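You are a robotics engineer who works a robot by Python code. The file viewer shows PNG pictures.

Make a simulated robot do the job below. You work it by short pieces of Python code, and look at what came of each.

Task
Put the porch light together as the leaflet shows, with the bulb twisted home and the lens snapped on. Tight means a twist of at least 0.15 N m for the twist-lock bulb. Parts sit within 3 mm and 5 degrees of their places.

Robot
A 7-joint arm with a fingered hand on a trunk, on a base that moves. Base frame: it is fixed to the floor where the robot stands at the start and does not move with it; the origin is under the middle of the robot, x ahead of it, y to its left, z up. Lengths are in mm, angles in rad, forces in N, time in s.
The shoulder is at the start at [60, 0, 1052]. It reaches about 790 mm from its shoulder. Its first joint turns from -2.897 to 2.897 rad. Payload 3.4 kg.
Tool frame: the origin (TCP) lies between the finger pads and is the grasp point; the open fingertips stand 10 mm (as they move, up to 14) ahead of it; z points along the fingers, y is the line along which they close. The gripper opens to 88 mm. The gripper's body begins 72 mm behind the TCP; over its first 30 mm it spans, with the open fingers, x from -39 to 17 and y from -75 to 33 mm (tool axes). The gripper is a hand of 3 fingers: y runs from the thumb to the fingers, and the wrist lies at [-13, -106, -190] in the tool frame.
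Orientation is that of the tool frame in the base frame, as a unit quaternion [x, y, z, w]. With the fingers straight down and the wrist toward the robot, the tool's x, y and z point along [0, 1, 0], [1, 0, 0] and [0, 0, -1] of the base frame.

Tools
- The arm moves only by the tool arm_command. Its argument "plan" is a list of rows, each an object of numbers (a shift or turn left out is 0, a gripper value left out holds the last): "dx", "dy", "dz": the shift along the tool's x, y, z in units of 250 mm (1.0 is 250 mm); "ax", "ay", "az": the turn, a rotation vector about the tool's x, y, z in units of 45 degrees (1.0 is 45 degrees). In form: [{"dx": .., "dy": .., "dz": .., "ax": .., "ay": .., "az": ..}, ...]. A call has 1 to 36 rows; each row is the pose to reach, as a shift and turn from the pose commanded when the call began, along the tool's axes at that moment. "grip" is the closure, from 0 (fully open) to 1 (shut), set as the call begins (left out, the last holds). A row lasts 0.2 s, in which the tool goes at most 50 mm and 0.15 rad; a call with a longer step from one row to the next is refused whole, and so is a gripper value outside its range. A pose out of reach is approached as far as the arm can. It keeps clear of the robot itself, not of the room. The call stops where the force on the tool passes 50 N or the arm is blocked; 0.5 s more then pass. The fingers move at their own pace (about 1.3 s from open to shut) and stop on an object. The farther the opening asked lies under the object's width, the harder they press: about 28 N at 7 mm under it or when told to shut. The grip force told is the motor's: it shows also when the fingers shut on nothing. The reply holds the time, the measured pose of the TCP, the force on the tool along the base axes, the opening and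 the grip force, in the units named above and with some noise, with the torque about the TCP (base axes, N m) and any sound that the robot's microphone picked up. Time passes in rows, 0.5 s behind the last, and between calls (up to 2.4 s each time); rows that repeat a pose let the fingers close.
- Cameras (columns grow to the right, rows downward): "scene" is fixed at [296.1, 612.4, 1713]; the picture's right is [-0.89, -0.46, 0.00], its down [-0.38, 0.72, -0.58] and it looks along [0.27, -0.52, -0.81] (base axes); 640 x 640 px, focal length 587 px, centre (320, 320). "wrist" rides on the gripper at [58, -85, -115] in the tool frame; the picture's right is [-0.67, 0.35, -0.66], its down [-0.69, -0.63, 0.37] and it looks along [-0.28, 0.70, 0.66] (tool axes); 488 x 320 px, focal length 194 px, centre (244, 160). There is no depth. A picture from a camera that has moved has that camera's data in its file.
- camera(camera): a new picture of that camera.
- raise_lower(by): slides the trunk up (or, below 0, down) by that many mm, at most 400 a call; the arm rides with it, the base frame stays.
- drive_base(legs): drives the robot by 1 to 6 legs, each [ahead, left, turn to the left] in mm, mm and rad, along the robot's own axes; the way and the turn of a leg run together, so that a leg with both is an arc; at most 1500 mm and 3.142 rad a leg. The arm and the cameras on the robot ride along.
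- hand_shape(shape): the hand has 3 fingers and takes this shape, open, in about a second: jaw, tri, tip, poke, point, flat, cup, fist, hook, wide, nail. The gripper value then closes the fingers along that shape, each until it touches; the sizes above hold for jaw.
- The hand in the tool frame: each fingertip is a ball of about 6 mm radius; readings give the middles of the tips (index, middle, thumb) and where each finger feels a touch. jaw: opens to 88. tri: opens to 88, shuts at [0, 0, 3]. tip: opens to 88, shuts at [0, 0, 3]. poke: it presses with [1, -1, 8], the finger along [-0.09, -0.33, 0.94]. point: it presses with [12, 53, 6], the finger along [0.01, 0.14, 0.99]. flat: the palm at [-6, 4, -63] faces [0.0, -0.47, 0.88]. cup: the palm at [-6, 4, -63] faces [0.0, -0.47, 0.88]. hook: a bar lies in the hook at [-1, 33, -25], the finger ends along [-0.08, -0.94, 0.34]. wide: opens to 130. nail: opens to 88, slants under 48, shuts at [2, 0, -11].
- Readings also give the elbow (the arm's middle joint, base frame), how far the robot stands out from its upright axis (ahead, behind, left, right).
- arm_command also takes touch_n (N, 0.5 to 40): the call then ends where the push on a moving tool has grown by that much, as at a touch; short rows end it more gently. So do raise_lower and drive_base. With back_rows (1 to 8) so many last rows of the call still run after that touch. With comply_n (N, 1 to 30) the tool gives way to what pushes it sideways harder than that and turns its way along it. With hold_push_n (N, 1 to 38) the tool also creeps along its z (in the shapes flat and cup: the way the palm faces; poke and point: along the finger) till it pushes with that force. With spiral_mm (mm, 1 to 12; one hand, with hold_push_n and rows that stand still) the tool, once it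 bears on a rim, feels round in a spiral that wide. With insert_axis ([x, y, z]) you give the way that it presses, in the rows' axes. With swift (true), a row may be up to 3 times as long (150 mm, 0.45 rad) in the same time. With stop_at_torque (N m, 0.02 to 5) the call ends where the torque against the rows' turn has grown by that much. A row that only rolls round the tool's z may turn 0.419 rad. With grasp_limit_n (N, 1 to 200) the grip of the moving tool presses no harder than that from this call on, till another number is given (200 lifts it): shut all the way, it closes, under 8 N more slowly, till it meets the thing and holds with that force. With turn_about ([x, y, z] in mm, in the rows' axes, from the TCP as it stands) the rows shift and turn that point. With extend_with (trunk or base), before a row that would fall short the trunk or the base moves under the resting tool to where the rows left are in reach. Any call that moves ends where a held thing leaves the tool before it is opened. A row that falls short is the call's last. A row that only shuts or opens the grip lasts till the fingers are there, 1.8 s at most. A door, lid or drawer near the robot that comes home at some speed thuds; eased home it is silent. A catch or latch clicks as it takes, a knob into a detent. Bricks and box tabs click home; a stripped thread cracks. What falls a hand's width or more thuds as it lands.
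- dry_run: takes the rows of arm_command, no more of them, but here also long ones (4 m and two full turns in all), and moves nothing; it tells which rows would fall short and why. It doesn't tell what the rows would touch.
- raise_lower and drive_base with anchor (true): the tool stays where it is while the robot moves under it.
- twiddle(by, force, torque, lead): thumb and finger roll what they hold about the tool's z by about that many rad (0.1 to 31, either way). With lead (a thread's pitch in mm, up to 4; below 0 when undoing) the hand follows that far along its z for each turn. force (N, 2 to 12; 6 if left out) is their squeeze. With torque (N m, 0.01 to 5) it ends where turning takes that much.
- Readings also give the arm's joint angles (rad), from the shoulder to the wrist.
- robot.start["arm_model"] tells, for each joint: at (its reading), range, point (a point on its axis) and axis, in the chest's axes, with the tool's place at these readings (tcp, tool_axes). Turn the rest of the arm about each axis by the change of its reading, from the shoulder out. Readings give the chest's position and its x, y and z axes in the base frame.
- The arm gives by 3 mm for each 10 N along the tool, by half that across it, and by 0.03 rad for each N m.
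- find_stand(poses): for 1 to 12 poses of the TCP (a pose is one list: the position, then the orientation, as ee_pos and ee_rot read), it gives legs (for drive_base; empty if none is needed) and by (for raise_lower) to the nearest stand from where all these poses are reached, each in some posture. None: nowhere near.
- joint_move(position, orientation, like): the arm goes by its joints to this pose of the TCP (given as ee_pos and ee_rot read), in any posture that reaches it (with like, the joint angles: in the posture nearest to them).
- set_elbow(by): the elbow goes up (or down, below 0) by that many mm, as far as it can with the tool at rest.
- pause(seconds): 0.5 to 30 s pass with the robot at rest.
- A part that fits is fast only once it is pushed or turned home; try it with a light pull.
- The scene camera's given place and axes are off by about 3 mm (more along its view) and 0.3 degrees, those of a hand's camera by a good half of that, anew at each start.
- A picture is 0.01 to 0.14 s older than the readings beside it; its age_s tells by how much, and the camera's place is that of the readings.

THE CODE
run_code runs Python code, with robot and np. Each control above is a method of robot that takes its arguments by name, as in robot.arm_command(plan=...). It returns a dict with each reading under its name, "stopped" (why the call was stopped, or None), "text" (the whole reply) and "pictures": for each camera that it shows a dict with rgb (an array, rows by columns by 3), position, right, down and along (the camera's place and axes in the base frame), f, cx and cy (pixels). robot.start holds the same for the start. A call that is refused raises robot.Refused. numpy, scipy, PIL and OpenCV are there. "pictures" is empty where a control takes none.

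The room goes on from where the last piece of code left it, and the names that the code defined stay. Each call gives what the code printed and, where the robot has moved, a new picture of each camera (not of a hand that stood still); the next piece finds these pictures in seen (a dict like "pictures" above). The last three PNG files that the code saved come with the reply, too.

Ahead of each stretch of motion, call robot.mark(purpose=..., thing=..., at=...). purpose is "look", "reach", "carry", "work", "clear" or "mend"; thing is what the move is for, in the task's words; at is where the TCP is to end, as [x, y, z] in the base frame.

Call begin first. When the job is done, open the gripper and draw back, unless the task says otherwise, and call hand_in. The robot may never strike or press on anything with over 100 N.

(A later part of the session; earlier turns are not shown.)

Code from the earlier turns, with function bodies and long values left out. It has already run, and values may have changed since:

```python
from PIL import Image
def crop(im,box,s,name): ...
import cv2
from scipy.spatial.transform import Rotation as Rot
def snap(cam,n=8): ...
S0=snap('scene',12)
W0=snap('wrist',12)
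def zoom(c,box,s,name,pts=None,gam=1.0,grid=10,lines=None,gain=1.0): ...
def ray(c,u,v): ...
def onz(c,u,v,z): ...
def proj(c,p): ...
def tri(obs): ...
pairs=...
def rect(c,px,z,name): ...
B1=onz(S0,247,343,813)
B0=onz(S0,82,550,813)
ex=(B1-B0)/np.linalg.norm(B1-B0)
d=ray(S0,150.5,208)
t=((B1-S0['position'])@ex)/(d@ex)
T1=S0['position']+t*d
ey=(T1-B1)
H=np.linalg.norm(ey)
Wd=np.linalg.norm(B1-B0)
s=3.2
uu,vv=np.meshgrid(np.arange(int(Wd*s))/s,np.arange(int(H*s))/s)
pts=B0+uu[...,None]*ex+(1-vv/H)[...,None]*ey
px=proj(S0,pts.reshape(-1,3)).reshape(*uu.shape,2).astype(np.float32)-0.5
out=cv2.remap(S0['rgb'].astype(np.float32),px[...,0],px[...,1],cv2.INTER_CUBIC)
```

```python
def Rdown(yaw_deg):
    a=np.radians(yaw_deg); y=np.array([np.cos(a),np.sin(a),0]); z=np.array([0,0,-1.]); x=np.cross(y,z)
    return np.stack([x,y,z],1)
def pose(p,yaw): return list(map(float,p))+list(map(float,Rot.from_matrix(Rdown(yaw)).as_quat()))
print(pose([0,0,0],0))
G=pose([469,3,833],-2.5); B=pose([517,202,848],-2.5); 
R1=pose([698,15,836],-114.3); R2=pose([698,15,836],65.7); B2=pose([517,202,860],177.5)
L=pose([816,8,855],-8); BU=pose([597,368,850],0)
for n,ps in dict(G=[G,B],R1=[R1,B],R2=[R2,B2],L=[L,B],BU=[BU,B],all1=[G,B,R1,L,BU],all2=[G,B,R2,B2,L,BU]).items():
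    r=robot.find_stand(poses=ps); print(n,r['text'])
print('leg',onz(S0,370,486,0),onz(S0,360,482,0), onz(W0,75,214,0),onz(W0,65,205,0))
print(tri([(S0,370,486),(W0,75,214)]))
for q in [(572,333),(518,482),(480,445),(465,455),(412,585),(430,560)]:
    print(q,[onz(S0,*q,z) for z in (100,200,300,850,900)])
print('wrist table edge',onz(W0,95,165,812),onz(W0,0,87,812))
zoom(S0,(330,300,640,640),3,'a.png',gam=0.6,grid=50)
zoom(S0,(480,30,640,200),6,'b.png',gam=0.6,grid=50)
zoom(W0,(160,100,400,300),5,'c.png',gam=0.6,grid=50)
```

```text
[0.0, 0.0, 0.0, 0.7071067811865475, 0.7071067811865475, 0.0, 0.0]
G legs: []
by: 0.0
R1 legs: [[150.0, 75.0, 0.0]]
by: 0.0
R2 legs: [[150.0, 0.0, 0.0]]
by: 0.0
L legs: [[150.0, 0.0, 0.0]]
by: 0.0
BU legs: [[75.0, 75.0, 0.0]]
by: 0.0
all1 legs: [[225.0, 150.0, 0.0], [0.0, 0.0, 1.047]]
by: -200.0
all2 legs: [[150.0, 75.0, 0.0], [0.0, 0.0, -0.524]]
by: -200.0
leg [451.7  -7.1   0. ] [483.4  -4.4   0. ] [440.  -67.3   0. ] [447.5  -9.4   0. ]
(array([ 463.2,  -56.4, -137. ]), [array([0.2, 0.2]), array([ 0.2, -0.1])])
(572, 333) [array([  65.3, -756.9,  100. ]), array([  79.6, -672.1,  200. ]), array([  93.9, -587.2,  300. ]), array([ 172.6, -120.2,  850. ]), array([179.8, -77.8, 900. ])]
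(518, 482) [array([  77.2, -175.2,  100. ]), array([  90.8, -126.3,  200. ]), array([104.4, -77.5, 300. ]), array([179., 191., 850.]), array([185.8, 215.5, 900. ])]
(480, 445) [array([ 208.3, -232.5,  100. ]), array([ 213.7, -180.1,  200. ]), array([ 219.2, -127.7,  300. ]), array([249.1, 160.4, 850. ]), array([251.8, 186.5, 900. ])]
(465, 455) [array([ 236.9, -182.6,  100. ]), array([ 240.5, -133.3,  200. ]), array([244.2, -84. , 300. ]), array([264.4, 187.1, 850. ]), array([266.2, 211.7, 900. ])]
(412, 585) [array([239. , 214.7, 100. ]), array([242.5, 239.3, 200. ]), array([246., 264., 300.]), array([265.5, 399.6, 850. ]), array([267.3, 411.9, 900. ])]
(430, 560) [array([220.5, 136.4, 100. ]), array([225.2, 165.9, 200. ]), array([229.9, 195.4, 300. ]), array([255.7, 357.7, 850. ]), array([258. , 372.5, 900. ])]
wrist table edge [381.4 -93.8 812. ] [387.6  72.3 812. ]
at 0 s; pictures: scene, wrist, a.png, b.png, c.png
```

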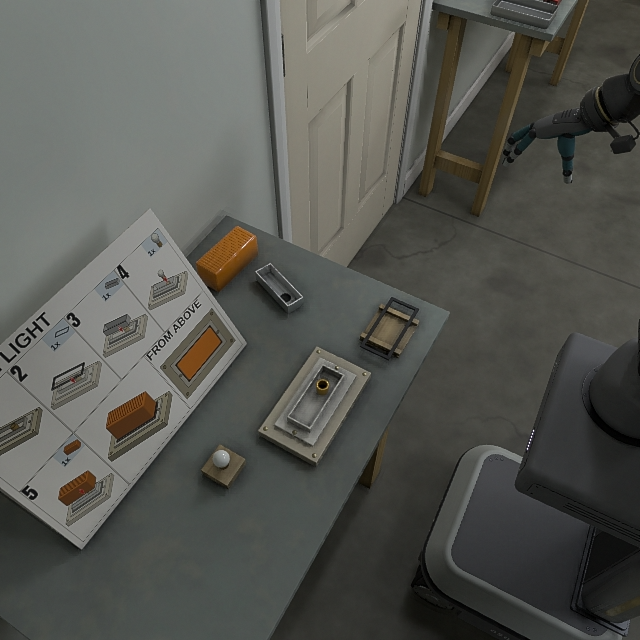

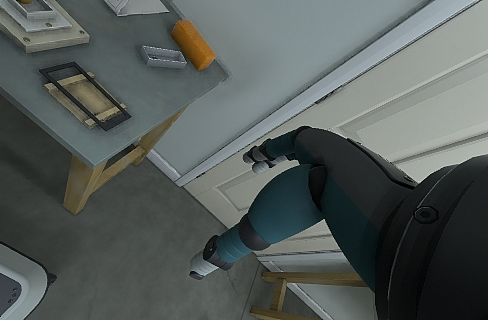

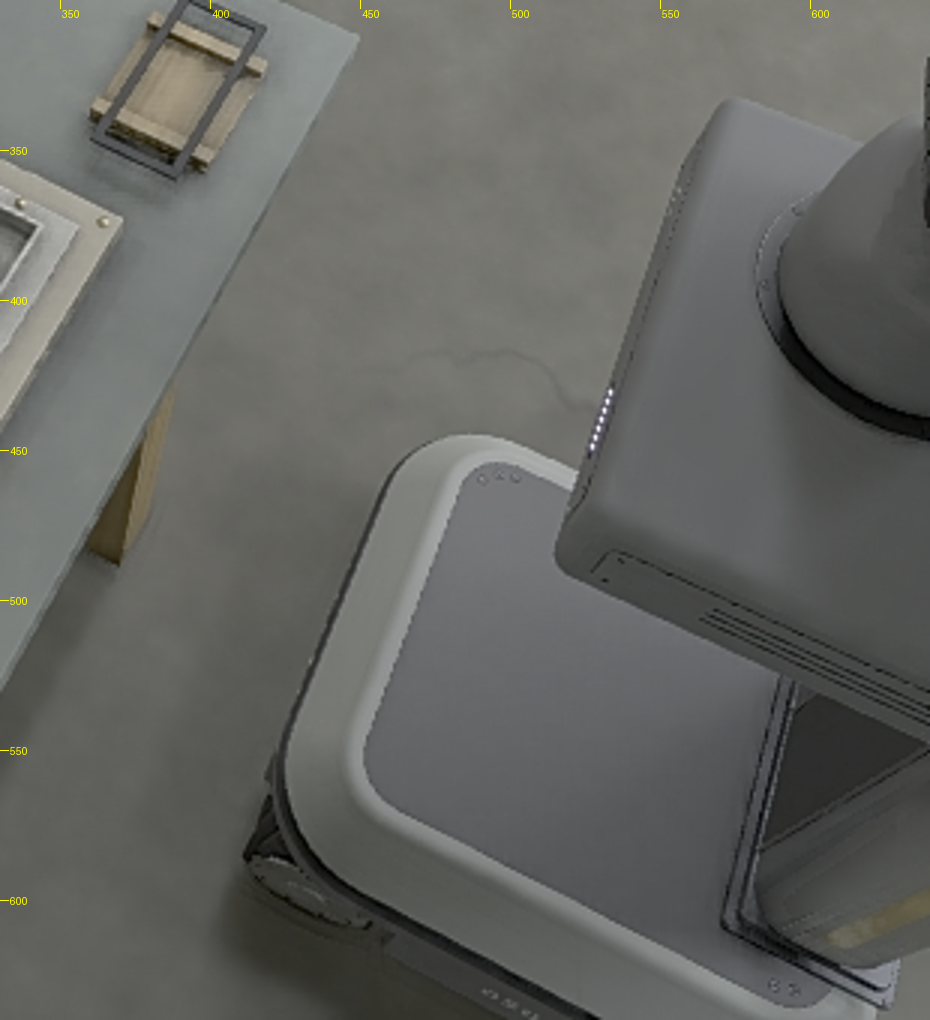

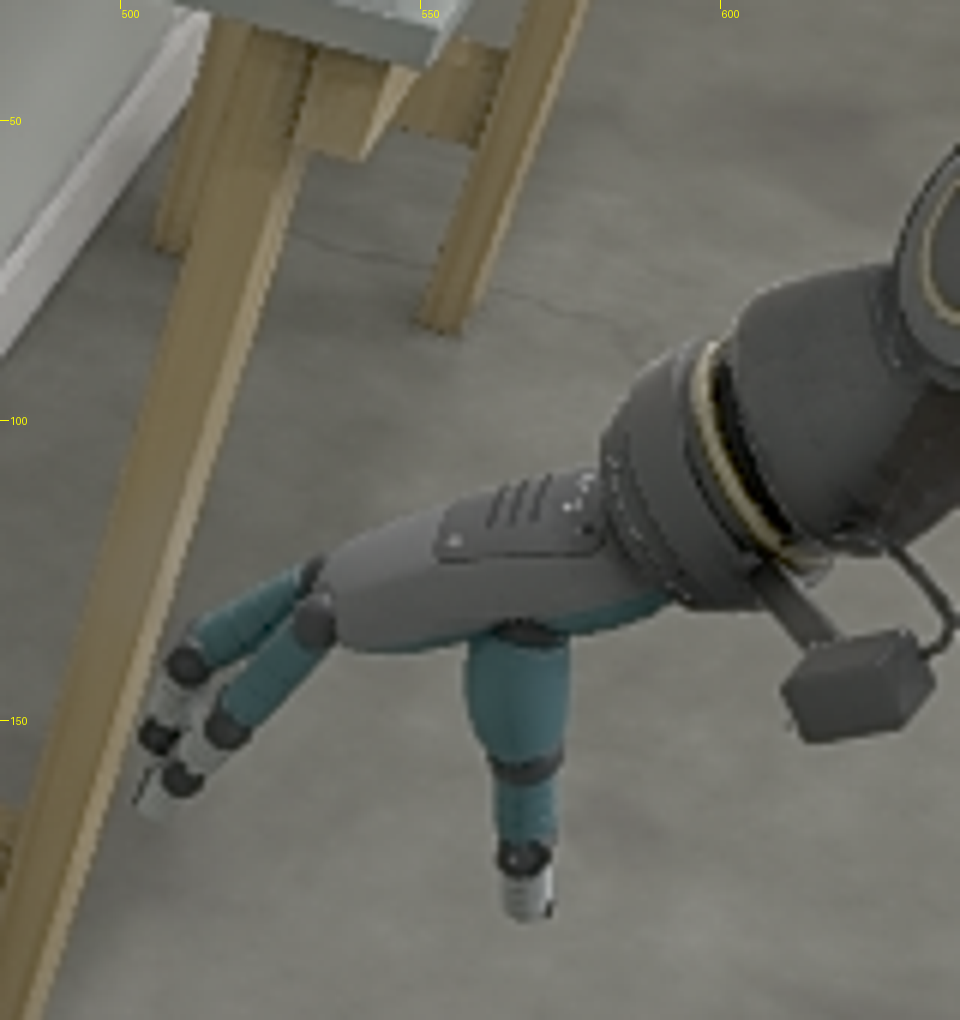

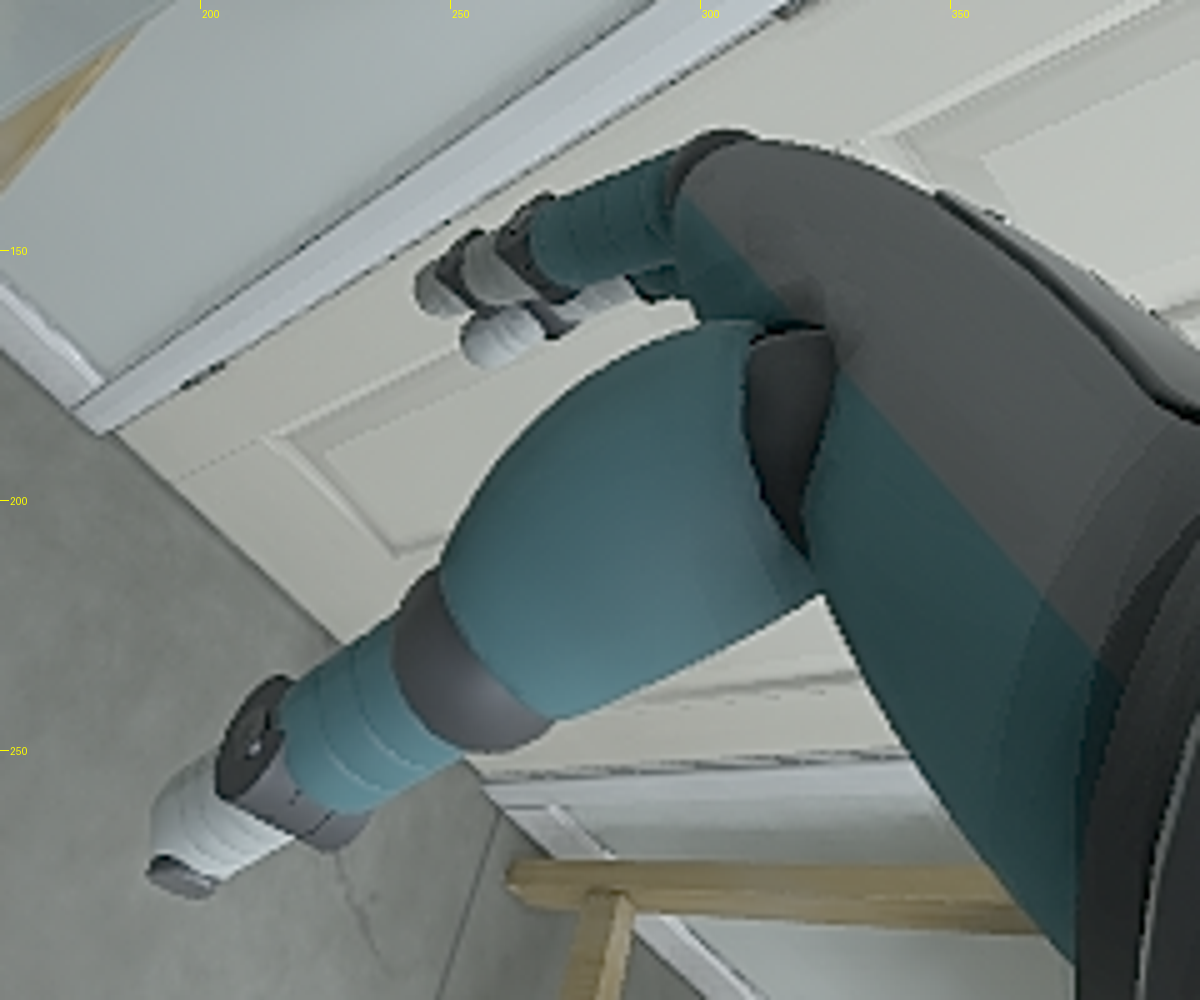

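```python
from scipy.optimize import least_squares
AM=robot.start['arm_model']
q0=np.array(AM['at']);AP=np.array(AM['point']);AX=np.array(AM['axis']);AX/=np.linalg.norm(AX,axis=1)[:,None]
QR=np.array(AM['range']);T0=np.array(AM['tcp']);RT0=Rot.from_matrix(np.array(AM['tool_axes']).T).as_matrix()
def fk(q,full=False):
    R=np.eye(3);t=np.zeros(3);pts=[];axs=[]
    for i in range(7):
        pts.append(R@AP[i]+t);axs.append(R@AX[i])
        Ri=Rot.from_rotvec(AX[i]*(q[i]-q0[i])).as_matrix()
        t=t+R@(AP[i]-Ri@AP[i]);R=R@Ri
    if full: return R@T0+t,R@RT0,np.array(pts),np.array(axs)
    return R@T0+t,R@RT0
def ik(p,R,stand,qi,w=0.02,iters=60):
    # stand = x,y,heading,chest z
    Rb=Rot.from_euler('z',stand[2]).as_matrix(); pc=Rb.T@(np.array(p)-[stand[0],stand[1],stand[3]]);Rc=Rb.T@R
    q=np.array(qi,float)
    for it in range(iters):
        pp,RR,pts,axs=fk(q,True)
        e=np.r_[(pc-pp)/200,Rot.from_matrix(Rc@RR.T).as_rotvec()]
        if np.linalg.norm(e)<1e-4: break
        J=np.r_[np.cross(axs,pp-pts).T/200,axs.T]
        mid=QR.mean(1);half=(QR[:,1]-QR[:,0])/2; u=(q-mid)/half
        Wi=np.diag(np.clip(1-u**6,0.02,1))
        dq=Wi@J.T@np.linalg.solve(J@Wi@J.T+1e-3*np.eye(6),e)
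        n=np.abs(dq).max(); dq*=min(1,0.3/n)
        q=np.clip(q+dq,QR[:,0],QR[:,1])
    return q,np.linalg.norm(e)
def track(way,stand,qi,n=15):
    q=np.array(qi);out=[]
    for (pa,ya),(pb,yb) in zip(way[:-1],way[1:]):
        worst=0
        for s in np.linspace(0,1,n)[1:]:
            q,e=ik(np.array(pa)*(1-s)+np.array(pb)*s,Rdown(ya*(1-s)+yb*s),stand,q,iters=15);worst=max(worst,e)
        out.append((pb,yb,q.copy(),worst))
    return out
np.set_printoptions(precision=2)
for stand in ([160,60,0,1052],[160,100,0,1110],[160,0,0,1110]):
  for opt in (1,2):
    st=([328+stand[0],-222+stand[1],34+stand[3]],0)
    way=[st,([469,3,833],-2.5),([517,202,860],-2.5)]
    way+=[([698,15,836],-114.3),([517,202,870],-2.5)] if opt==1 else [([698,15,836],65.7),([517,202,870],177.5)]
    way+=[([597,368,850],0),([517,181,880],0),([517,181,880],-90),([816,8,855],-8),([517,202,890],-2.5)]
    print(stand,opt)
    for o in track(way,stand,q0): print('  ',o[0],o[1],o[2],round(o[3],3))
```

```text
[160, 60, 0, 1052] 1
   [469, 3, 833] -2.5 [-0.43 -0.42 -0.97  2.57  0.2  -0.1  -0.76] 1.045
   [517, 202, 860] -2.5 [-0.43  0.09  0.18  2.57  1.44 -0.4  -0.88] 1.16
   [698, 15, 836] -114.3 [-0.08  0.98  0.05  1.18  2.55 -1.39 -0.8 ] 0.0
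   [517, 202, 870] -2.5 [-0.47  0.05  0.14  2.57  1.54 -0.38 -0.99] 0.004
   [597, 368, 850] 0 [-0.59  0.6   0.28  1.85  1.86 -0.62 -1.29] 0.0
   [517, 181, 880] 0 [-0.42 -0.04  0.1   2.57  1.54 -0.3  -1.11] 0.14
   [517, 181, 880] -90 [-0.51  0.4   0.19  2.02  2.55 -1.24 -0.53] 0.081
   [816, 8, 855] -8 [ 0.42  0.91  0.48  1.34  2.24 -0.41 -2.49] 0.0
   [517, 202, 890] -2.5 [-0.84 -0.04 -0.23  2.56  1.76 -0.39 -1.22] 0.0
[160, 60, 0, 1052] 2
   [469, 3, 833] -2.5 [-0.43 -0.42 -0.97  2.57  0.2  -0.1  -0.76] 1.045
   [517, 202, 860] -2.5 [-0.43  0.09  0.18  2.57  1.44 -0.4  -0.88] 1.16
   [698, 15, 836] 65.7 [ 1.11  1.42  1.35  1.48 -0.84  0.96 -1.04] 0.005
   [517, 202, 870] 177.5 [ 0.58  1.42  1.48  1.7  -0.84  1.73 -1.97] 0.0
   [597, 368, 850] 0 [-1.34  0.67 -0.61  1.85 -0.44  0.33  1.31] 0.0
   [517, 181, 880] 0 [-2.21  0.33 -1.71  2.57 -0.77  0.02  1.35] 0.14
   [517, 181, 880] -90 [-1.62  0.73 -1.1   2.02  0.09  1.11  2.03] 0.08
   [816, 8, 855] -8 [ 0.14  0.85  0.05  1.34 -0.18  0.31  0.18] 0.0
   [517, 202, 890] -2.5 [-2.25  0.4  -1.68  2.56 -0.07  0.11  0.78] 0.0
[160, 100, 0, 1110] 1
   [469, 3, 833] -2.5 [-1.32 -0.8  -2.16  2.57  0.19 -0.44 -1.27] 0.445
   [517, 202, 860] -2.5 [-2.27 -0.99 -1.93  2.57  0.86 -1.11 -1.07] 0.648
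   [698, 15, 836] -114.3 [-2.64 -1.39 -2.12  1.16  1.62 -1.69 -0.57] 0.003
   [517, 202, 870] -2.5 [-2.23 -0.99 -1.87  2.57  0.91 -1.11 -1.1 ] 0.142
   [597, 368, 850] 0 [-2.86 -1.41 -1.87  1.95  0.95 -1.35 -1.31] 0.042
   [517, 181, 880] 0 [-2.03 -0.98 -1.8   2.57  0.91 -1.02 -1.24] 0.263
   [517, 181, 880] -90 [-2.62 -1.2  -1.87  2.12  1.71 -1.78 -0.06] 0.219
   [816, 8, 855] -8 [-2.35 -1.37 -2.04  1.27  1.44 -0.67 -2.34] 0.0
   [517, 202, 890] -2.5 [-2.13 -1.1  -1.74  2.57  0.97 -1.2  -1.24] 0.171
[160, 100, 0, 1110] 2
   [469, 3, 833] -2.5 [-1.32 -0.8  -2.16  2.57  0.19 -0.44 -1.27] 0.445
   [517, 202, 860] -2.5 [-2.27 -0.99 -1.93  2.57  0.86 -1.11 -1.07] 0.648
   [698, 15, 836] 65.7 [-2.36 -1.1  -2.57  1.35  0.19  0.81 -1.76] 0.078
   [517, 202, 870] 177.5 [-2.86 -0.86 -2.46  1.75 -0.26  1.31 -2.58] 0.0
   [597, 368, 850] 0 [-2.86 -0.45 -2.57  2.19  2.86  0.23 -3.  ] 0.803
   [517, 181, 880] 0 [-2.86 -0.1  -2.57  2.57  2.86  0.26 -3.  ] 0.743
   [517, 181, 880] -90 [-1.13  0.59 -0.59  2.12  2.86 -0.9  -0.79] 0.776
   [816, 8, 855] -8 [ 0.31  1.02  0.19  1.27  2.73 -0.23 -2.89] 0.0
   [517, 202, 890] -2.5 [-1.72  0.48 -1.23  2.57  2.86  0.21 -2.16] 0.205
[160, 0, 0, 1110] 1
   [469, 3, 833] -2.5 [-0.92  0.28 -0.86  2.57 -0.16 -0.6   0.35] 1.3
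   [517, 202, 860] -2.5 [-1.7   0.68 -0.9   2.39  0.61 -0.07  0.44] 0.885
   [698, 15, 836] -114.3 [-0.78  1.58 -1.29  1.05  0.8   1.47  1.86] 0.0
   [517, 202, 870] -2.5 [-1.75  0.65 -0.96  2.39  0.76 -0.04  0.28] 0.0
   [597, 368, 850] 0 [-1.64  1.22 -1.02  1.58  0.8   0.45  0.55] 0.0
   [517, 181, 880] 0 [-1.67  0.52 -0.94  2.47  0.71 -0.12  0.17] 0.0
   [517, 181, 880] -90 [-1.78  1.46 -1.38  1.83  0.85  1.39  1.68] 0.0
   [816, 8, 855] -8 [-0.45  1.11 -0.67  1.33  1.17  0.36 -0.59] 0.0
   [517, 202, 890] -2.5 [-0.69  0.31  0.11  2.41  1.48 -0.5  -0.76] 0.0
[160, 0, 0, 1110] 2
   [469, 3, 833] -2.5 [-0.92  0.28 -0.86  2.57 -0.16 -0.6   0.35] 1.3
   [517, 202, 860] -2.5 [-1.7   0.68 -0.9   2.39  0.61 -0.07  0.44] 0.885
   [698, 15, 836] 65.7 [ 0.05  0.93 -0.19  1.53 -2.02 -0.88  1.  ] 0.0
   [517, 202, 870] 177.5 [-0.59  0.83 -0.14  1.55 -2.73 -1.37  0.3 ] 0.0
   [597, 368, 850] 0 [-1.42  1.   -0.67  1.58 -0.05  0.35  1.15] 0.0
   [517, 181, 880] 0 [-1.78  0.61 -1.05  2.47 -0.16 -0.09  1.09] 0.0
   [517, 181, 880] -90 [-1.64  1.07 -1.08  1.83  0.43  1.18  1.97] 0.0
   [816, 8, 855] -8 [-0.13  0.98 -0.16  1.33 -0.01  0.2   0.23] 0.0
   [517, 202, 890] -2.5 [-1.86  0.63 -1.09  2.41  0.44  0.03  0.58] 0.0
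at 0 s; pictures: none, as the robot has not moved
```

```python
np.set_printoptions(precision=2)
ST={'p':np.array(robot.start['ee_pos'],float),'R':Rot.from_quat(robot.start['ee_rot']).as_matrix()}
LAST={'r':robot.start}
def row(p,R):
    d=ST['R'].T@(np.array(p,float)-ST['p'])/250; a=Rot.from_matrix(ST['R'].T@R).as_rotvec()/(np.pi/4)
    return dict(dx=float(d[0]),dy=float(d[1]),dz=float(d[2]),ax=float(a[0]),ay=float(a[1]),az=float(a[2]))
def yaw_of(R): return float(np.degrees(np.arctan2(R[1,1],R[0,1])))
def path(way,v=40,w=0.13,blend=25,ramp=True):
    # way: list of (p,yaw); starts at commanded pose. returns poses, corner-rounded, eased
    y0=yaw_of(ST['R']); y0+=360*round((way[0][1]-y0)/360)
    K=np.array([[*ST['p'],y0]]+[[*p,y] for p,y in way],float)
    sc=np.array([1,1,1,np.radians(1)*v/w]); Ks=K*sc
    pts=[Ks[0]]
    for i in range(1,len(Ks)-1):
        a,b,c=Ks[i-1],Ks[i],Ks[i+1]; l1=np.linalg.norm(b-a);l2=np.linalg.norm(c-b); r=min(blend,l1/2,l2/2)
        A=b+(a-b)*r/l1;C=b+(c-b)*r/l2
        for t in np.linspace(0,1,15): pts.append((1-t)**2*A+2*t*(1-t)*b+t*t*C)
    pts.append(Ks[-1]);pts=np.array(pts)
    dd=np.diff(pts,axis=0); seg=np.maximum(np.linalg.norm(dd[:,:3],axis=1),np.abs(dd[:,3]))
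    s=np.r_[0,np.cumsum(seg+1e-9)];Ltot=s[-1]
    n=max(1,int(np.ceil(Ltot/v)))
    while True:
        wts=np.ones(n)
        if ramp and n>=3:
            wts=np.minimum(1,np.minimum((np.arange(n)+1)/2.5,(n-np.arange(n))/3.))
        if Ltot*wts.max()/wts.sum()<=v: break
        n+=1
    ss=np.cumsum(wts)/wts.sum()*Ltot
    out=np.stack([np.interp(ss,s,pts[:,j]) for j in range(4)],1)/sc
    return [(o[:3],Rdown(o[3])) for o in out]
def show(r,keys=('stopped','time_s','ee_pos','force','ft_torque','grip_width','finger_force','fingertips','joint angles')):
    print(r['text']); 
    R=Rot.from_quat(r['ee_rot']).as_matrix(); print('yaw %.2f'%yaw_of(R),'z axis',np.round(R[:,2],4).tolist())
def run(poses,quiet=False,**kw):
    r=robot.arm_command(plan=[row(*x) for x in poses],**kw); LAST['r']=r
    if r['stopped'] or kw.get('hold_push_n') or kw.get('comply_n'):
        ST['p']=np.array(r['ee_pos'],float);ST['R']=Rot.from_quat(r['ee_rot']).as_matrix()
    else: ST['p']=np.array(poses[-1][0],float);ST['R']=poses[-1][1]
    if not quiet: show(r)
    return r
def dry(poses): print(robot.dry_run(plan=[row(*x) for x in poses])['text'])
def gr(mm): return float(np.clip(1-mm/88,0,1))
ps=path([((455,-20,905),-2.5),((469,2.7,868),-2.5)],blend=40)
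dry(ps); dry(path([((469,3,868),-2.5),((469,3,832),-2.5),((469,3,885),-2.5),((517,202,885),-2.5),((517,202,848),-2.5)],v=48))
robot.mark(purpose='reach',thing='gasket',at=[469,3,868])
r=run(ps,grip=gr(72))
W1=snap('wrist',8);S1=snap('scene',8)
zoom(W1,(100,20,380,320),4,'a.png',gam=0.8,grid=20)
```

```text
every row is in reach
fingertips at the last pose, as now bent (base frame): [[520.0, 5.0, 866.0], [520.0, -9.0, 865.0], [421.0, 4.0, 867.0]]
every row is in reach
fingertips at the last pose, as now bent (base frame): [[567.0, 204.0, 846.0], [568.0, 190.0, 845.0], [468.0, 204.0, 847.0]]
time_s: 3.1
ee_pos: [470.7, 3.5, 867.2]
ee_rot: [0.723, 0.691, -0.001, 0.0]
force: [0.5, 1.1, -1.0]
ft_torque: [-0.04, -0.01, 0.04]
grip_width: 70.7
finger_force: 0.0
shape: jaw
fingertips: [[4.9, 42.1, 3.2], [-9.4, 41.9, 3.6], [0.0, -42.9, 0.5]]
joint angles: [0.342, 0.283, 0.342, 2.274, 1.136, -0.105, -1.166]
elbow: [162.9, -26.2, 1294.0]
joints allow a turn about the tool's z of: [5.934, -3.665]
trunk travel left (down, up): [-525.0, 65.0]
robot x, y, heading: [1.1, 0.7, 0.003]
stands out: [533.0, 245.0, 238.0, 237.0]
chest position: [-0.3, 0.1, 1052.6]
chest axes: [[1.0, 0.0, 0.0004], [0.0, 1.0, -0.0005], [-0.0004, 0.0005, 1.0]]
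yaw -2.59 z axis [-0.0014, -0.0014, -1.0]
at 3 s; pictures: scene, wrist, a.png
```

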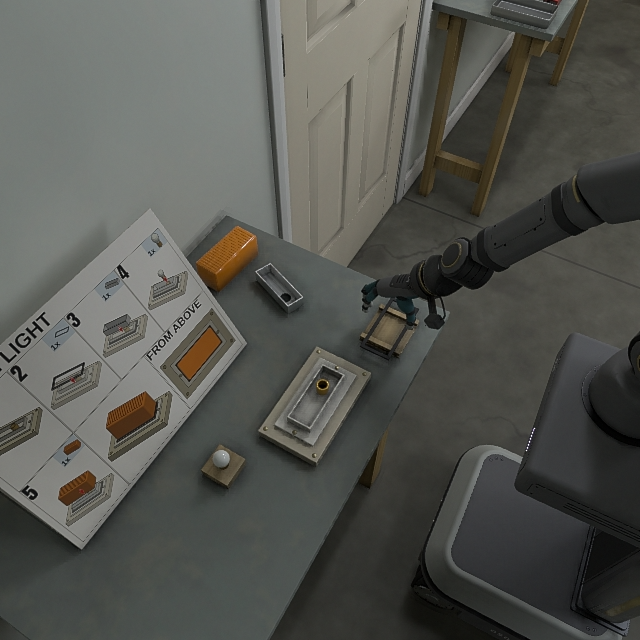

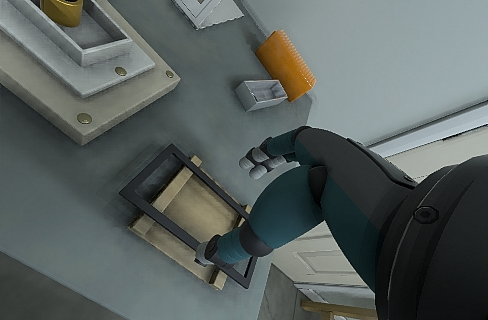

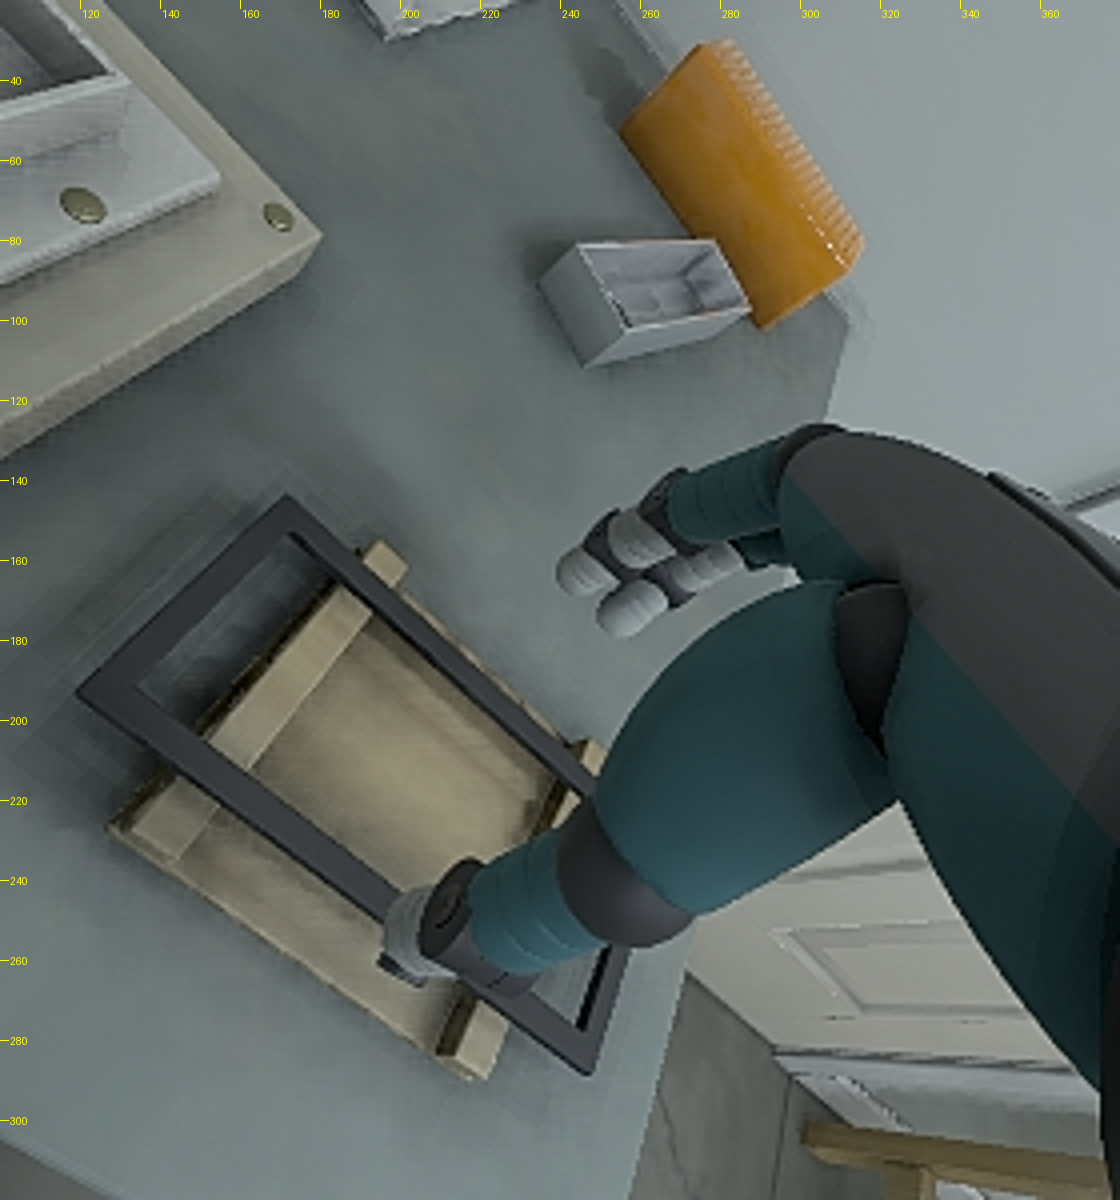

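```python
zoom(W1,(110,135,270,300),7,'a.png',gam=0.6,grid=10)
zoom(W1,(0,0,190,155),6,'b.png',gam=0.8,grid=10)
zoom(W1,(225,20,325,120),10,'c.png',gam=0.8,grid=10)
print(W1['position'],W1['right'],W1['down'],W1['along'])
r=robot.camera(camera='wrist'); print(r['text'])
```

```text
[390.2  64.8 983.2] [ 0.32 -0.68  0.66] [-0.66 -0.66 -0.36] [ 0.68 -0.32 -0.66]
taken
at 3 s; pictures: a.png, b.png, c.png
```

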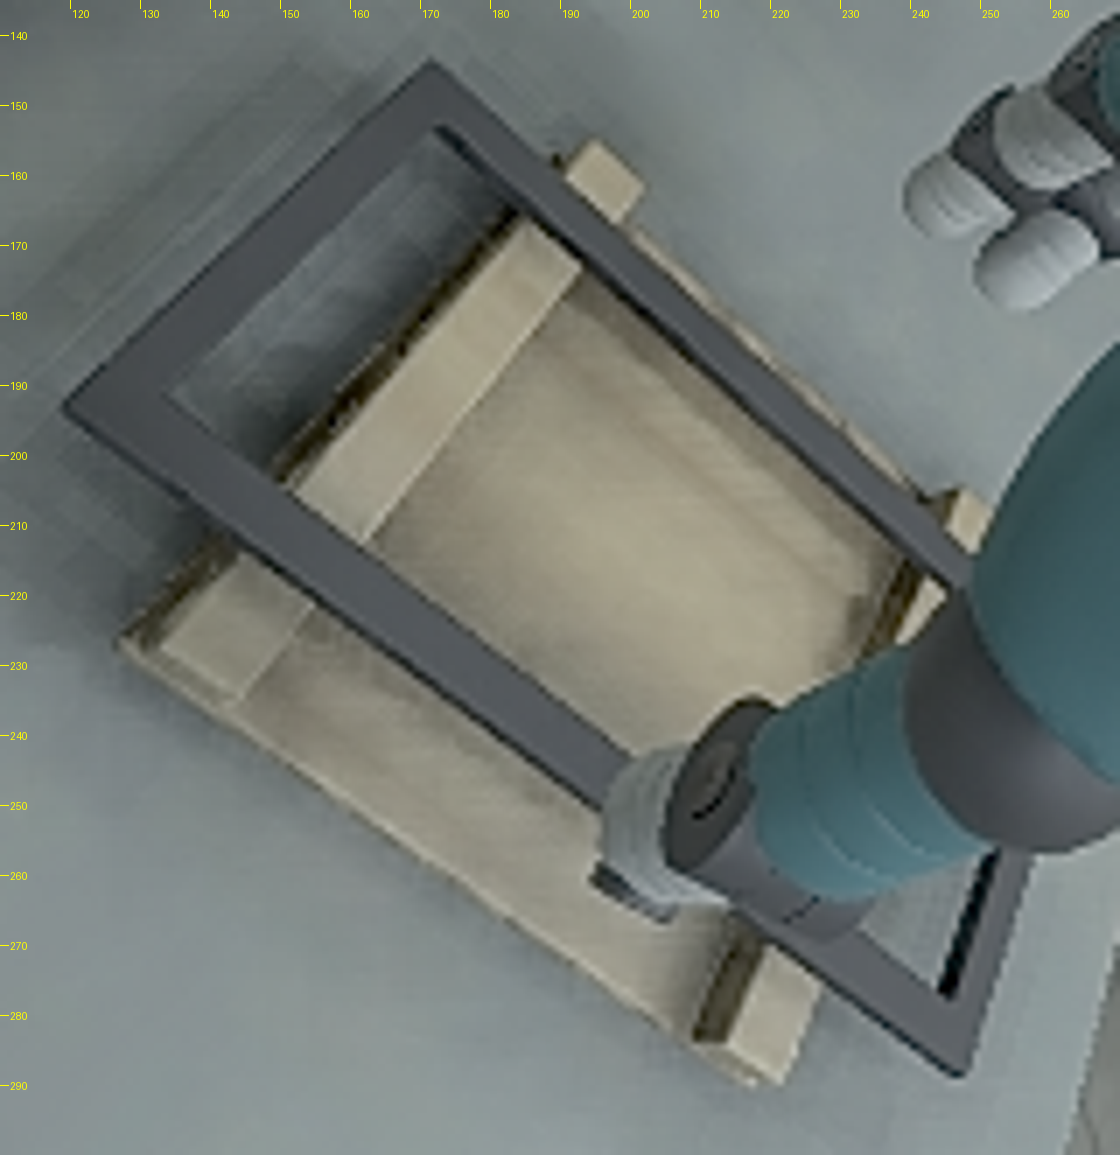

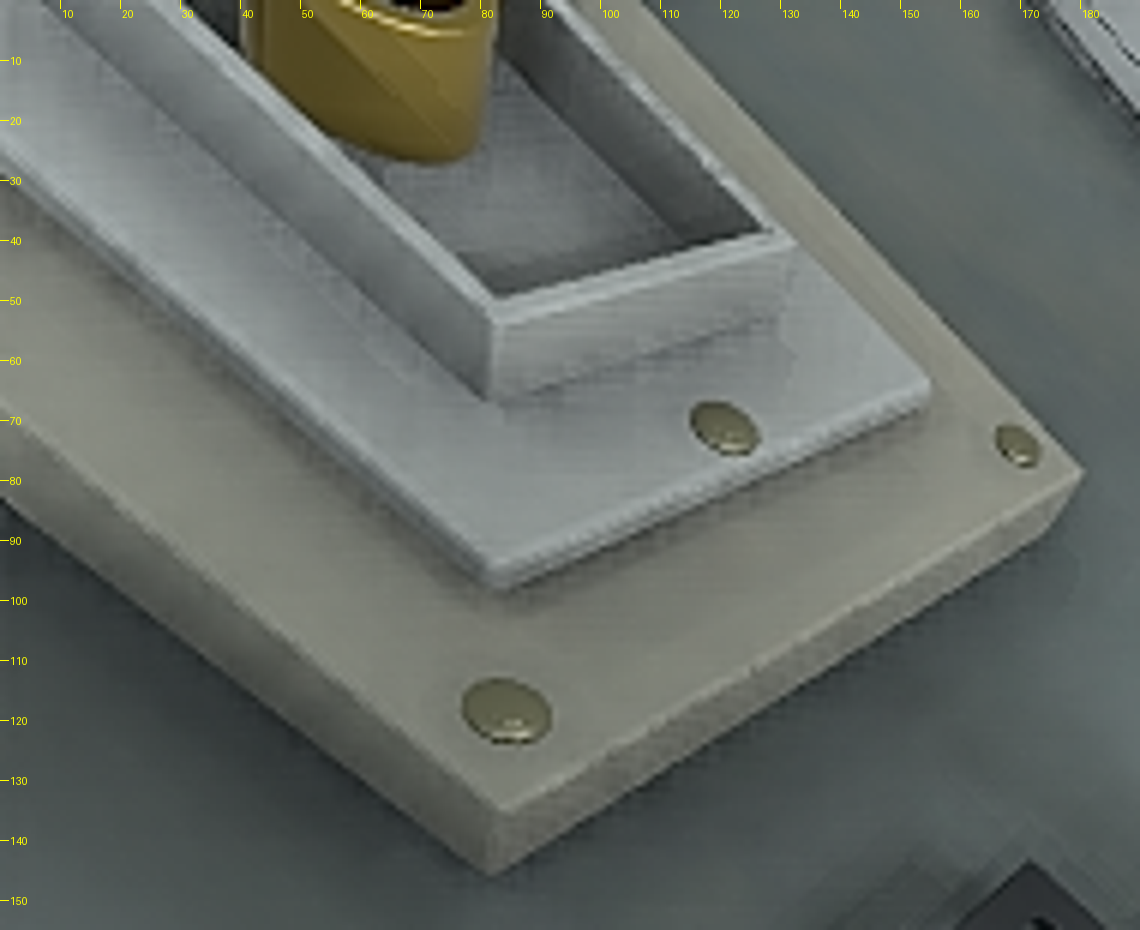

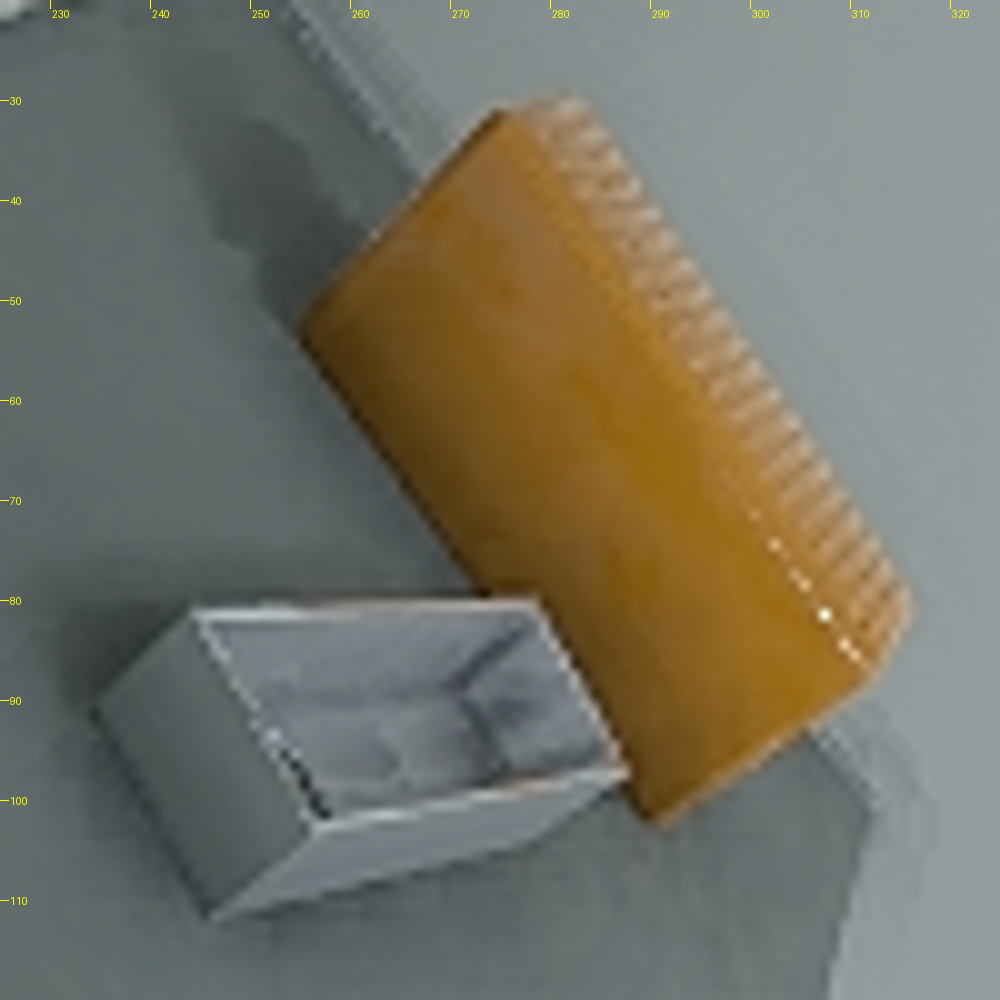

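```python
def corr(c,dp,dr):
    M=np.stack([c['right'],c['down'],c['along']],1); M=Rot.from_matrix(M).as_matrix()
    M2=M@Rot.from_rotvec(dr).as_matrix()
    d=dict(c); d['position']=c['position']+M@dp; d['right'],d['down'],d['along']=M2.T; return d
VIEWS={'S':S0,'W0':W0,'W1':W1}
PAR=dict(bx=517,by=202,ba=-2.5,bw=55,bl=95,bz=831,sw=46.5,sl=86,sz=832,ml=69,mz=838,pw=36.5,pl=74,pz=837,rw=21.7,rl=57.3,rz=850,rt=2,
 gx=469,gy=3,ga=-2.5,gw=28.7,gl=64.3,gz=829,gt=6,gh=2,
 fx=698,fy=15,fa=-114.3,fw=18,fl=54.3,fz=837,lx=816,ly=8,la=-8,lw=25,ll=61,lz=869,tz=812)
def loc(P,o,a,b,z):
    t=np.radians(P[o+'a']); return np.array([P[o+'x']+a*np.cos(t)-b*np.sin(t),P[o+'y']+a*np.sin(t)+b*np.cos(t),z])
def pt(P,n,i,j):
    if n=='board': return loc(P,'b',i*P['bw'],j*P['bl'],P['bz'])
    if n=='boardb': return loc(P,'b',i*P['bw'],j*P['bl'],P['tz'])
    if n=='screw': return loc(P,'b',i*P['sw'],j*P['sl'],P['sz'])
    if n=='mid': return loc(P,'b',0,j*P['ml'],P['mz'])
    if n=='plate': return loc(P,'b',i*P['pw'],j*P['pl'],P['pz'])
    if n=='rim': return loc(P,'b',i*P['rw'],j*P['rl'],P['rz'])
    if n=='rimb': return loc(P,'b',i*P['rw'],j*P['rl'],P['pz'])
    if n=='rimi': return loc(P,'b',i*(P['rw']-P['rt']),j*(P['rl']-P['rt']),P['rz'])
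    if n=='g': return loc(P,'g',i*P['gw'],j*P['gl'],P['gz'])
    if n=='gb': return loc(P,'g',i*P['gw'],j*P['gl'],P['gz']-P['gh'])
    if n=='gi': return loc(P,'g',i*(P['gw']-P['gt']),j*(P['gl']-P['gt']),P['gz'])
    if n=='gib': return loc(P,'g',i*(P['gw']-P['gt']),j*(P['gl']-P['gt']),P['gz']-P['gh'])
    if n=='f': return loc(P,'f',i*P['fw'],j*P['fl'],P['fz'])
    if n=='fb': return loc(P,'f',i*P['fw'],j*P['fl'],P['tz'])
    if n=='l': return loc(P,'l',i*P['lw'],j*P['ll'],P['lz'])
    if n=='lb': return loc(P,'l',i*P['lw'],j*P['ll'],P['tz'])
OBS=[]
def add(v,L,s=0.4):
    for n,i,j,u,w in L: OBS.append((v,n,i,j,u,w,s))
add('S',[('board',-1,-1,371.2,372.5),('board',1,-1,316.7,346.2),('board',1,1,258,430.3),('board',-1,1,316.5,462.3),('boardb',-1,1,316.5,467),
('plate',-1,-1,356.7,375.2),('plate',1,-1,320.2,357.5),('plate',1,1,274,424.5),('plate',-1,1,313.2,445),
('rim',-1,-1,344.5,374.8),('rim',1,-1,322.5,364.7),('rim',1,1,287,417),('rim',-1,1,310.7,429.3),
('g',-1,1,388.8,358.8),('g',1,1,360,345.5),('g',1,-1,391.7,296.7),('g',-1,-1,419.3,308.8),
('f',-1,-1,288.2,305.9),('f',1,-1,303.4,297),('f',1,1,270.3,262.7),('f',-1,1,255,271.3),('fb',-1,-1,288.7,313.7)])
add('S',[('screw',-1,-1,364.5,373.9),('screw',1,-1,318.5,351.5),('screw',1,1,265.5,428.5),('screw',-1,1,314.1,455.4),('mid',0,-1,336.8,367.7),('mid',0,1,294.5,432.2)],0.25)
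add('S',[('l',-1,1,216.3,273.5),('l',-1,-1,256.3,235.7),('l',1,-1,237.5,225.3),('l',1,1,195.6,262.3),('lb',-1,1,218.5,292.3),('lb',-1,-1,258.3,254)],0.8)
add('W0',[('board',-1,-1,26,45.3),('board',1,-1,89.7,36),('boardb',-1,-1,26.2,53.2),('screw',-1,-1,26.5,39.6),('screw',1,-1,81.8,32.2),('mid',0,-1,48.8,24.8),('plate',-1,-1,26,30),('plate',1,-1,72,25.4),('rim',-1,-1,27,13.8),
('g',-1,1,38.7,70),('g',1,1,74.5,61.3),('g',1,-1,131.5,116.3),('g',-1,-1,106,130.5),('f',-1,-1,143,46),('f',1,-1,149,59),('f',1,1,187,62.7),('f',-1,1,180,51.3)],0.5)
add('W0',[('lb',-1,1,170.7,35.5),('lb',-1,-1,198,71),('l',1,-1,216.3,56),('l',1,1,189.5,20)],0.8)
add('W1',[('board',-1,-1,83,135),('boardb',-1,-1,82.2,146.2),('board',1,-1,180.8,78.3),('screw',-1,-1,84.5,118.4),('screw',1,-1,169.6,74.2),('mid',0,-1,120.8,71.3),
('rim',-1,-1,82.3,53.6),('rim',1,-1,132.8,40.2),('rimb',-1,-1,81.5,67),('rimi',-1,-1,83.2,49.5),('rimi',1,-1,127.8,38.4),
('g',-1,1,118.8,192.2),('g',1,1,171.7,143.3),('g',-1,-1,248,288.3),('gi',-1,1,132.8,191.2),('gi',1,1,173,152.4),('gi',-1,-1,246,277.8),('gib',1,1,171.8,153.8),('gib',-1,-1,243.8,277),
('f',-1,-1,244.2,80.7),('f',1,-1,256.4,103.3),('f',1,1,288,97.3),('f',-1,1,278.7,79.7),('fb',-1,-1,233.8,91),('fb',1,-1,245.8,112.2)])
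add('W1',[('plate',-1,-1,83,94.5),('plate',1,-1,155.5,63.3),('lb',-1,1,254.7,52.5),('lb',-1,-1,290.3,103.3),('l',1,-1,316.7,81),('l',1,1,282.7,28.7)],0.8)
EXTRA=[]  # (view, world point, u,v,sigma)
def tipsw(r):
    R=Rot.from_quat(r['ee_rot']).as_matrix(); return np.array(r['ee_pos'])+np.array(r['fingertips'])@R.T
tw=tipsw(LAST['r']); print('tips W1',proj(W1,tw),'S',proj(S1,tw)); tw0=tipsw(robot.start); print('tips W0',proj(W0,tw0),'S',proj(S0,tw0))
EXTRA+=[('W1',tw[0],244.9,163,0.7),('W1',tw[1],255.3,173.3,0.7)]
def BA():
    global PAR,CAM,CS,CW
    names=list(PAR); wv=[v for v in VIEWS if v!='S']
    def unpack(x):
        P=dict(zip(names,x[:len(names)])); c=x[len(names):]
        C={'S':corr(VIEWS['S'],c[0:3],c[3:6])}
        for k,v in enumerate(wv): C[v]=corr(VIEWS[v],c[6:9]+c[12+6*k:15+6*k],c[9:12]+c[15+6*k:18+6*k])
        return P,C,c
    sg=np.r_[2.5,2.5,4,[0.004]*3,[1.5]*3,[0.0025]*3,np.tile([0.4]*3+[0.0015]*3,len(wv))]
    def f(x):
        P,C,c=unpack(x); e=[(proj(C[v],pt(P,n,i,j))[0]-[u,w])/s for v,n,i,j,u,w,s in OBS]
        e+=[(proj(C[v],p)[0]-[u,w])/s for v,p,u,w,s in EXTRA]
        return np.r_[np.ravel(e),c/sg]
    x0=np.r_[[PAR[n] for n in names],np.zeros(len(sg))]
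    s=least_squares(f,x0,x_scale=np.r_[np.ones(len(names)),sg],loss='soft_l1',f_scale=2)
    PAR,CAM,c=unpack(s.x); CS=(c[0:3],c[3:6]);CW=(c[6:9],c[9:12])
    sd=np.sqrt(np.diag(np.linalg.pinv(s.jac.T@s.jac)))
    print({n:(round(float(PAR[n]),2),round(float(d),1)) for n,d in zip(names,sd)})
    print('scene',c[:3],np.degrees(c[3:6]),'wrist',c[6:9],np.degrees(c[9:12]),'rms',np.sqrt(np.mean(s.fun**2)))
    for o,e in zip(OBS+EXTRA,s.fun[:2*len(OBS+EXTRA)].reshape(-1,2)):
        if np.abs(e).max()>2: print(o,e)
BA()
```

```text
tips W1 [[245.01 160.33]
 [254.67 170.88]
 [206.11 249.77]] S [[369.09 307.92]
 [372.79 302.66]
 [413.27 324.42]]
tips W0 [[247.93 156.01]
 [257.7  165.1 ]
 [201.92 261.1 ]] S [[510.95 161.2 ]
 [512.4  156.16]
 [572.62 176.9 ]]
{'bx': (513.41, 1.2), 'by': (199.74, 0.8), 'ba': (-2.59, 0.1), 'bw': (54.61, 0.3), 'bl': (94.32, 0.4), 'bz': (837.88, 1.3), 'sw': (45.88, 0.2), 'sl': (85.82, 0.3), 'sz': (838.46, 1.3), 'ml': (69.82, 0.3), 'mz': (844.38, 1.3), 'pw': (36.41, 0.3), 'pl': (74.07, 0.4), 'pz': (843.66, 1.3), 'rw': (21.53, 0.2), 'rl': (57.51, 0.3), 'rz': (856.52, 1.2), 'rt': (2.42, 0.2), 'gx': (464.19, 1.1), 'gy': (2.23, 0.8), 'ga': (-2.49, 0.2), 'gw': (28.61, 0.2), 'gl': (64.49, 0.3), 'gz': (836.15, 1.2), 'gt': (6.02, 0.2), 'gh': (2.66, 0.5), 'fx': (691.74, 1.6), 'fy': (13.82, 0.8), 'fa': (-114.56, 0.3), 'fw': (17.97, 0.2), 'fl': (54.14, 0.4), 'fz': (843.92, 1.3), 'lx': (810.8, 2.0), 'ly': (6.06, 1.1), 'la': (-8.11, 0.6), 'lw': (24.01, 0.8), 'll': (60.9, 0.5), 'lz': (875.18, 1.5), 'tz': (820.62, 1.3)}
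scene [ 0.69 -1.29 -1.06] [0.09 0.24 0.08] wrist [-0.12 -1.86  0.33] [ 0.08 -0.01  0.02] rms 0.6090329520165417
('S', 'rim', 1, -1, 322.5, 364.7, 0.4) [ 0.09 -2.05]
('W1', 'board', -1, -1, 83, 135, 0.4) [2.36 0.09]
('W1', 'boardb', -1, -1, 82.2, 146.2, 0.4) [-2.29 -0.6 ]
at 3 s; pictures: none, as the robot has not moved
```

```python
def cs(c): return corr(c,*CS)
def cw(c): return corr(c,*CW)
def circ3(c,p,r):
    d=p-c['position'];d/=np.linalg.norm(d);a=np.cross(d,[0,0,1.]);a/=np.linalg.norm(a);b=np.cross(d,a)
    t=np.linspace(0,2*np.pi,30);return proj(c,p+r*(np.cos(t)[:,None]*a+np.sin(t)[:,None]*b))
zoom(S1,(350,275,450,345),11,'a.png',gam=0.6,lines=[circ3(cs(S1),p,6) for p in tw])
zoom(S0,(495,120,595,195),11,'b.png',gam=0.6,lines=[circ3(cs(S0),p,6) for p in tw0])
zoom(W1,(180,135,300,280),7,'c.png',gam=0.6,lines=[circ3(cw(W1),p,6) for p in tw])
```

```text
at 3 s; pictures: a.png, b.png, c.png
```

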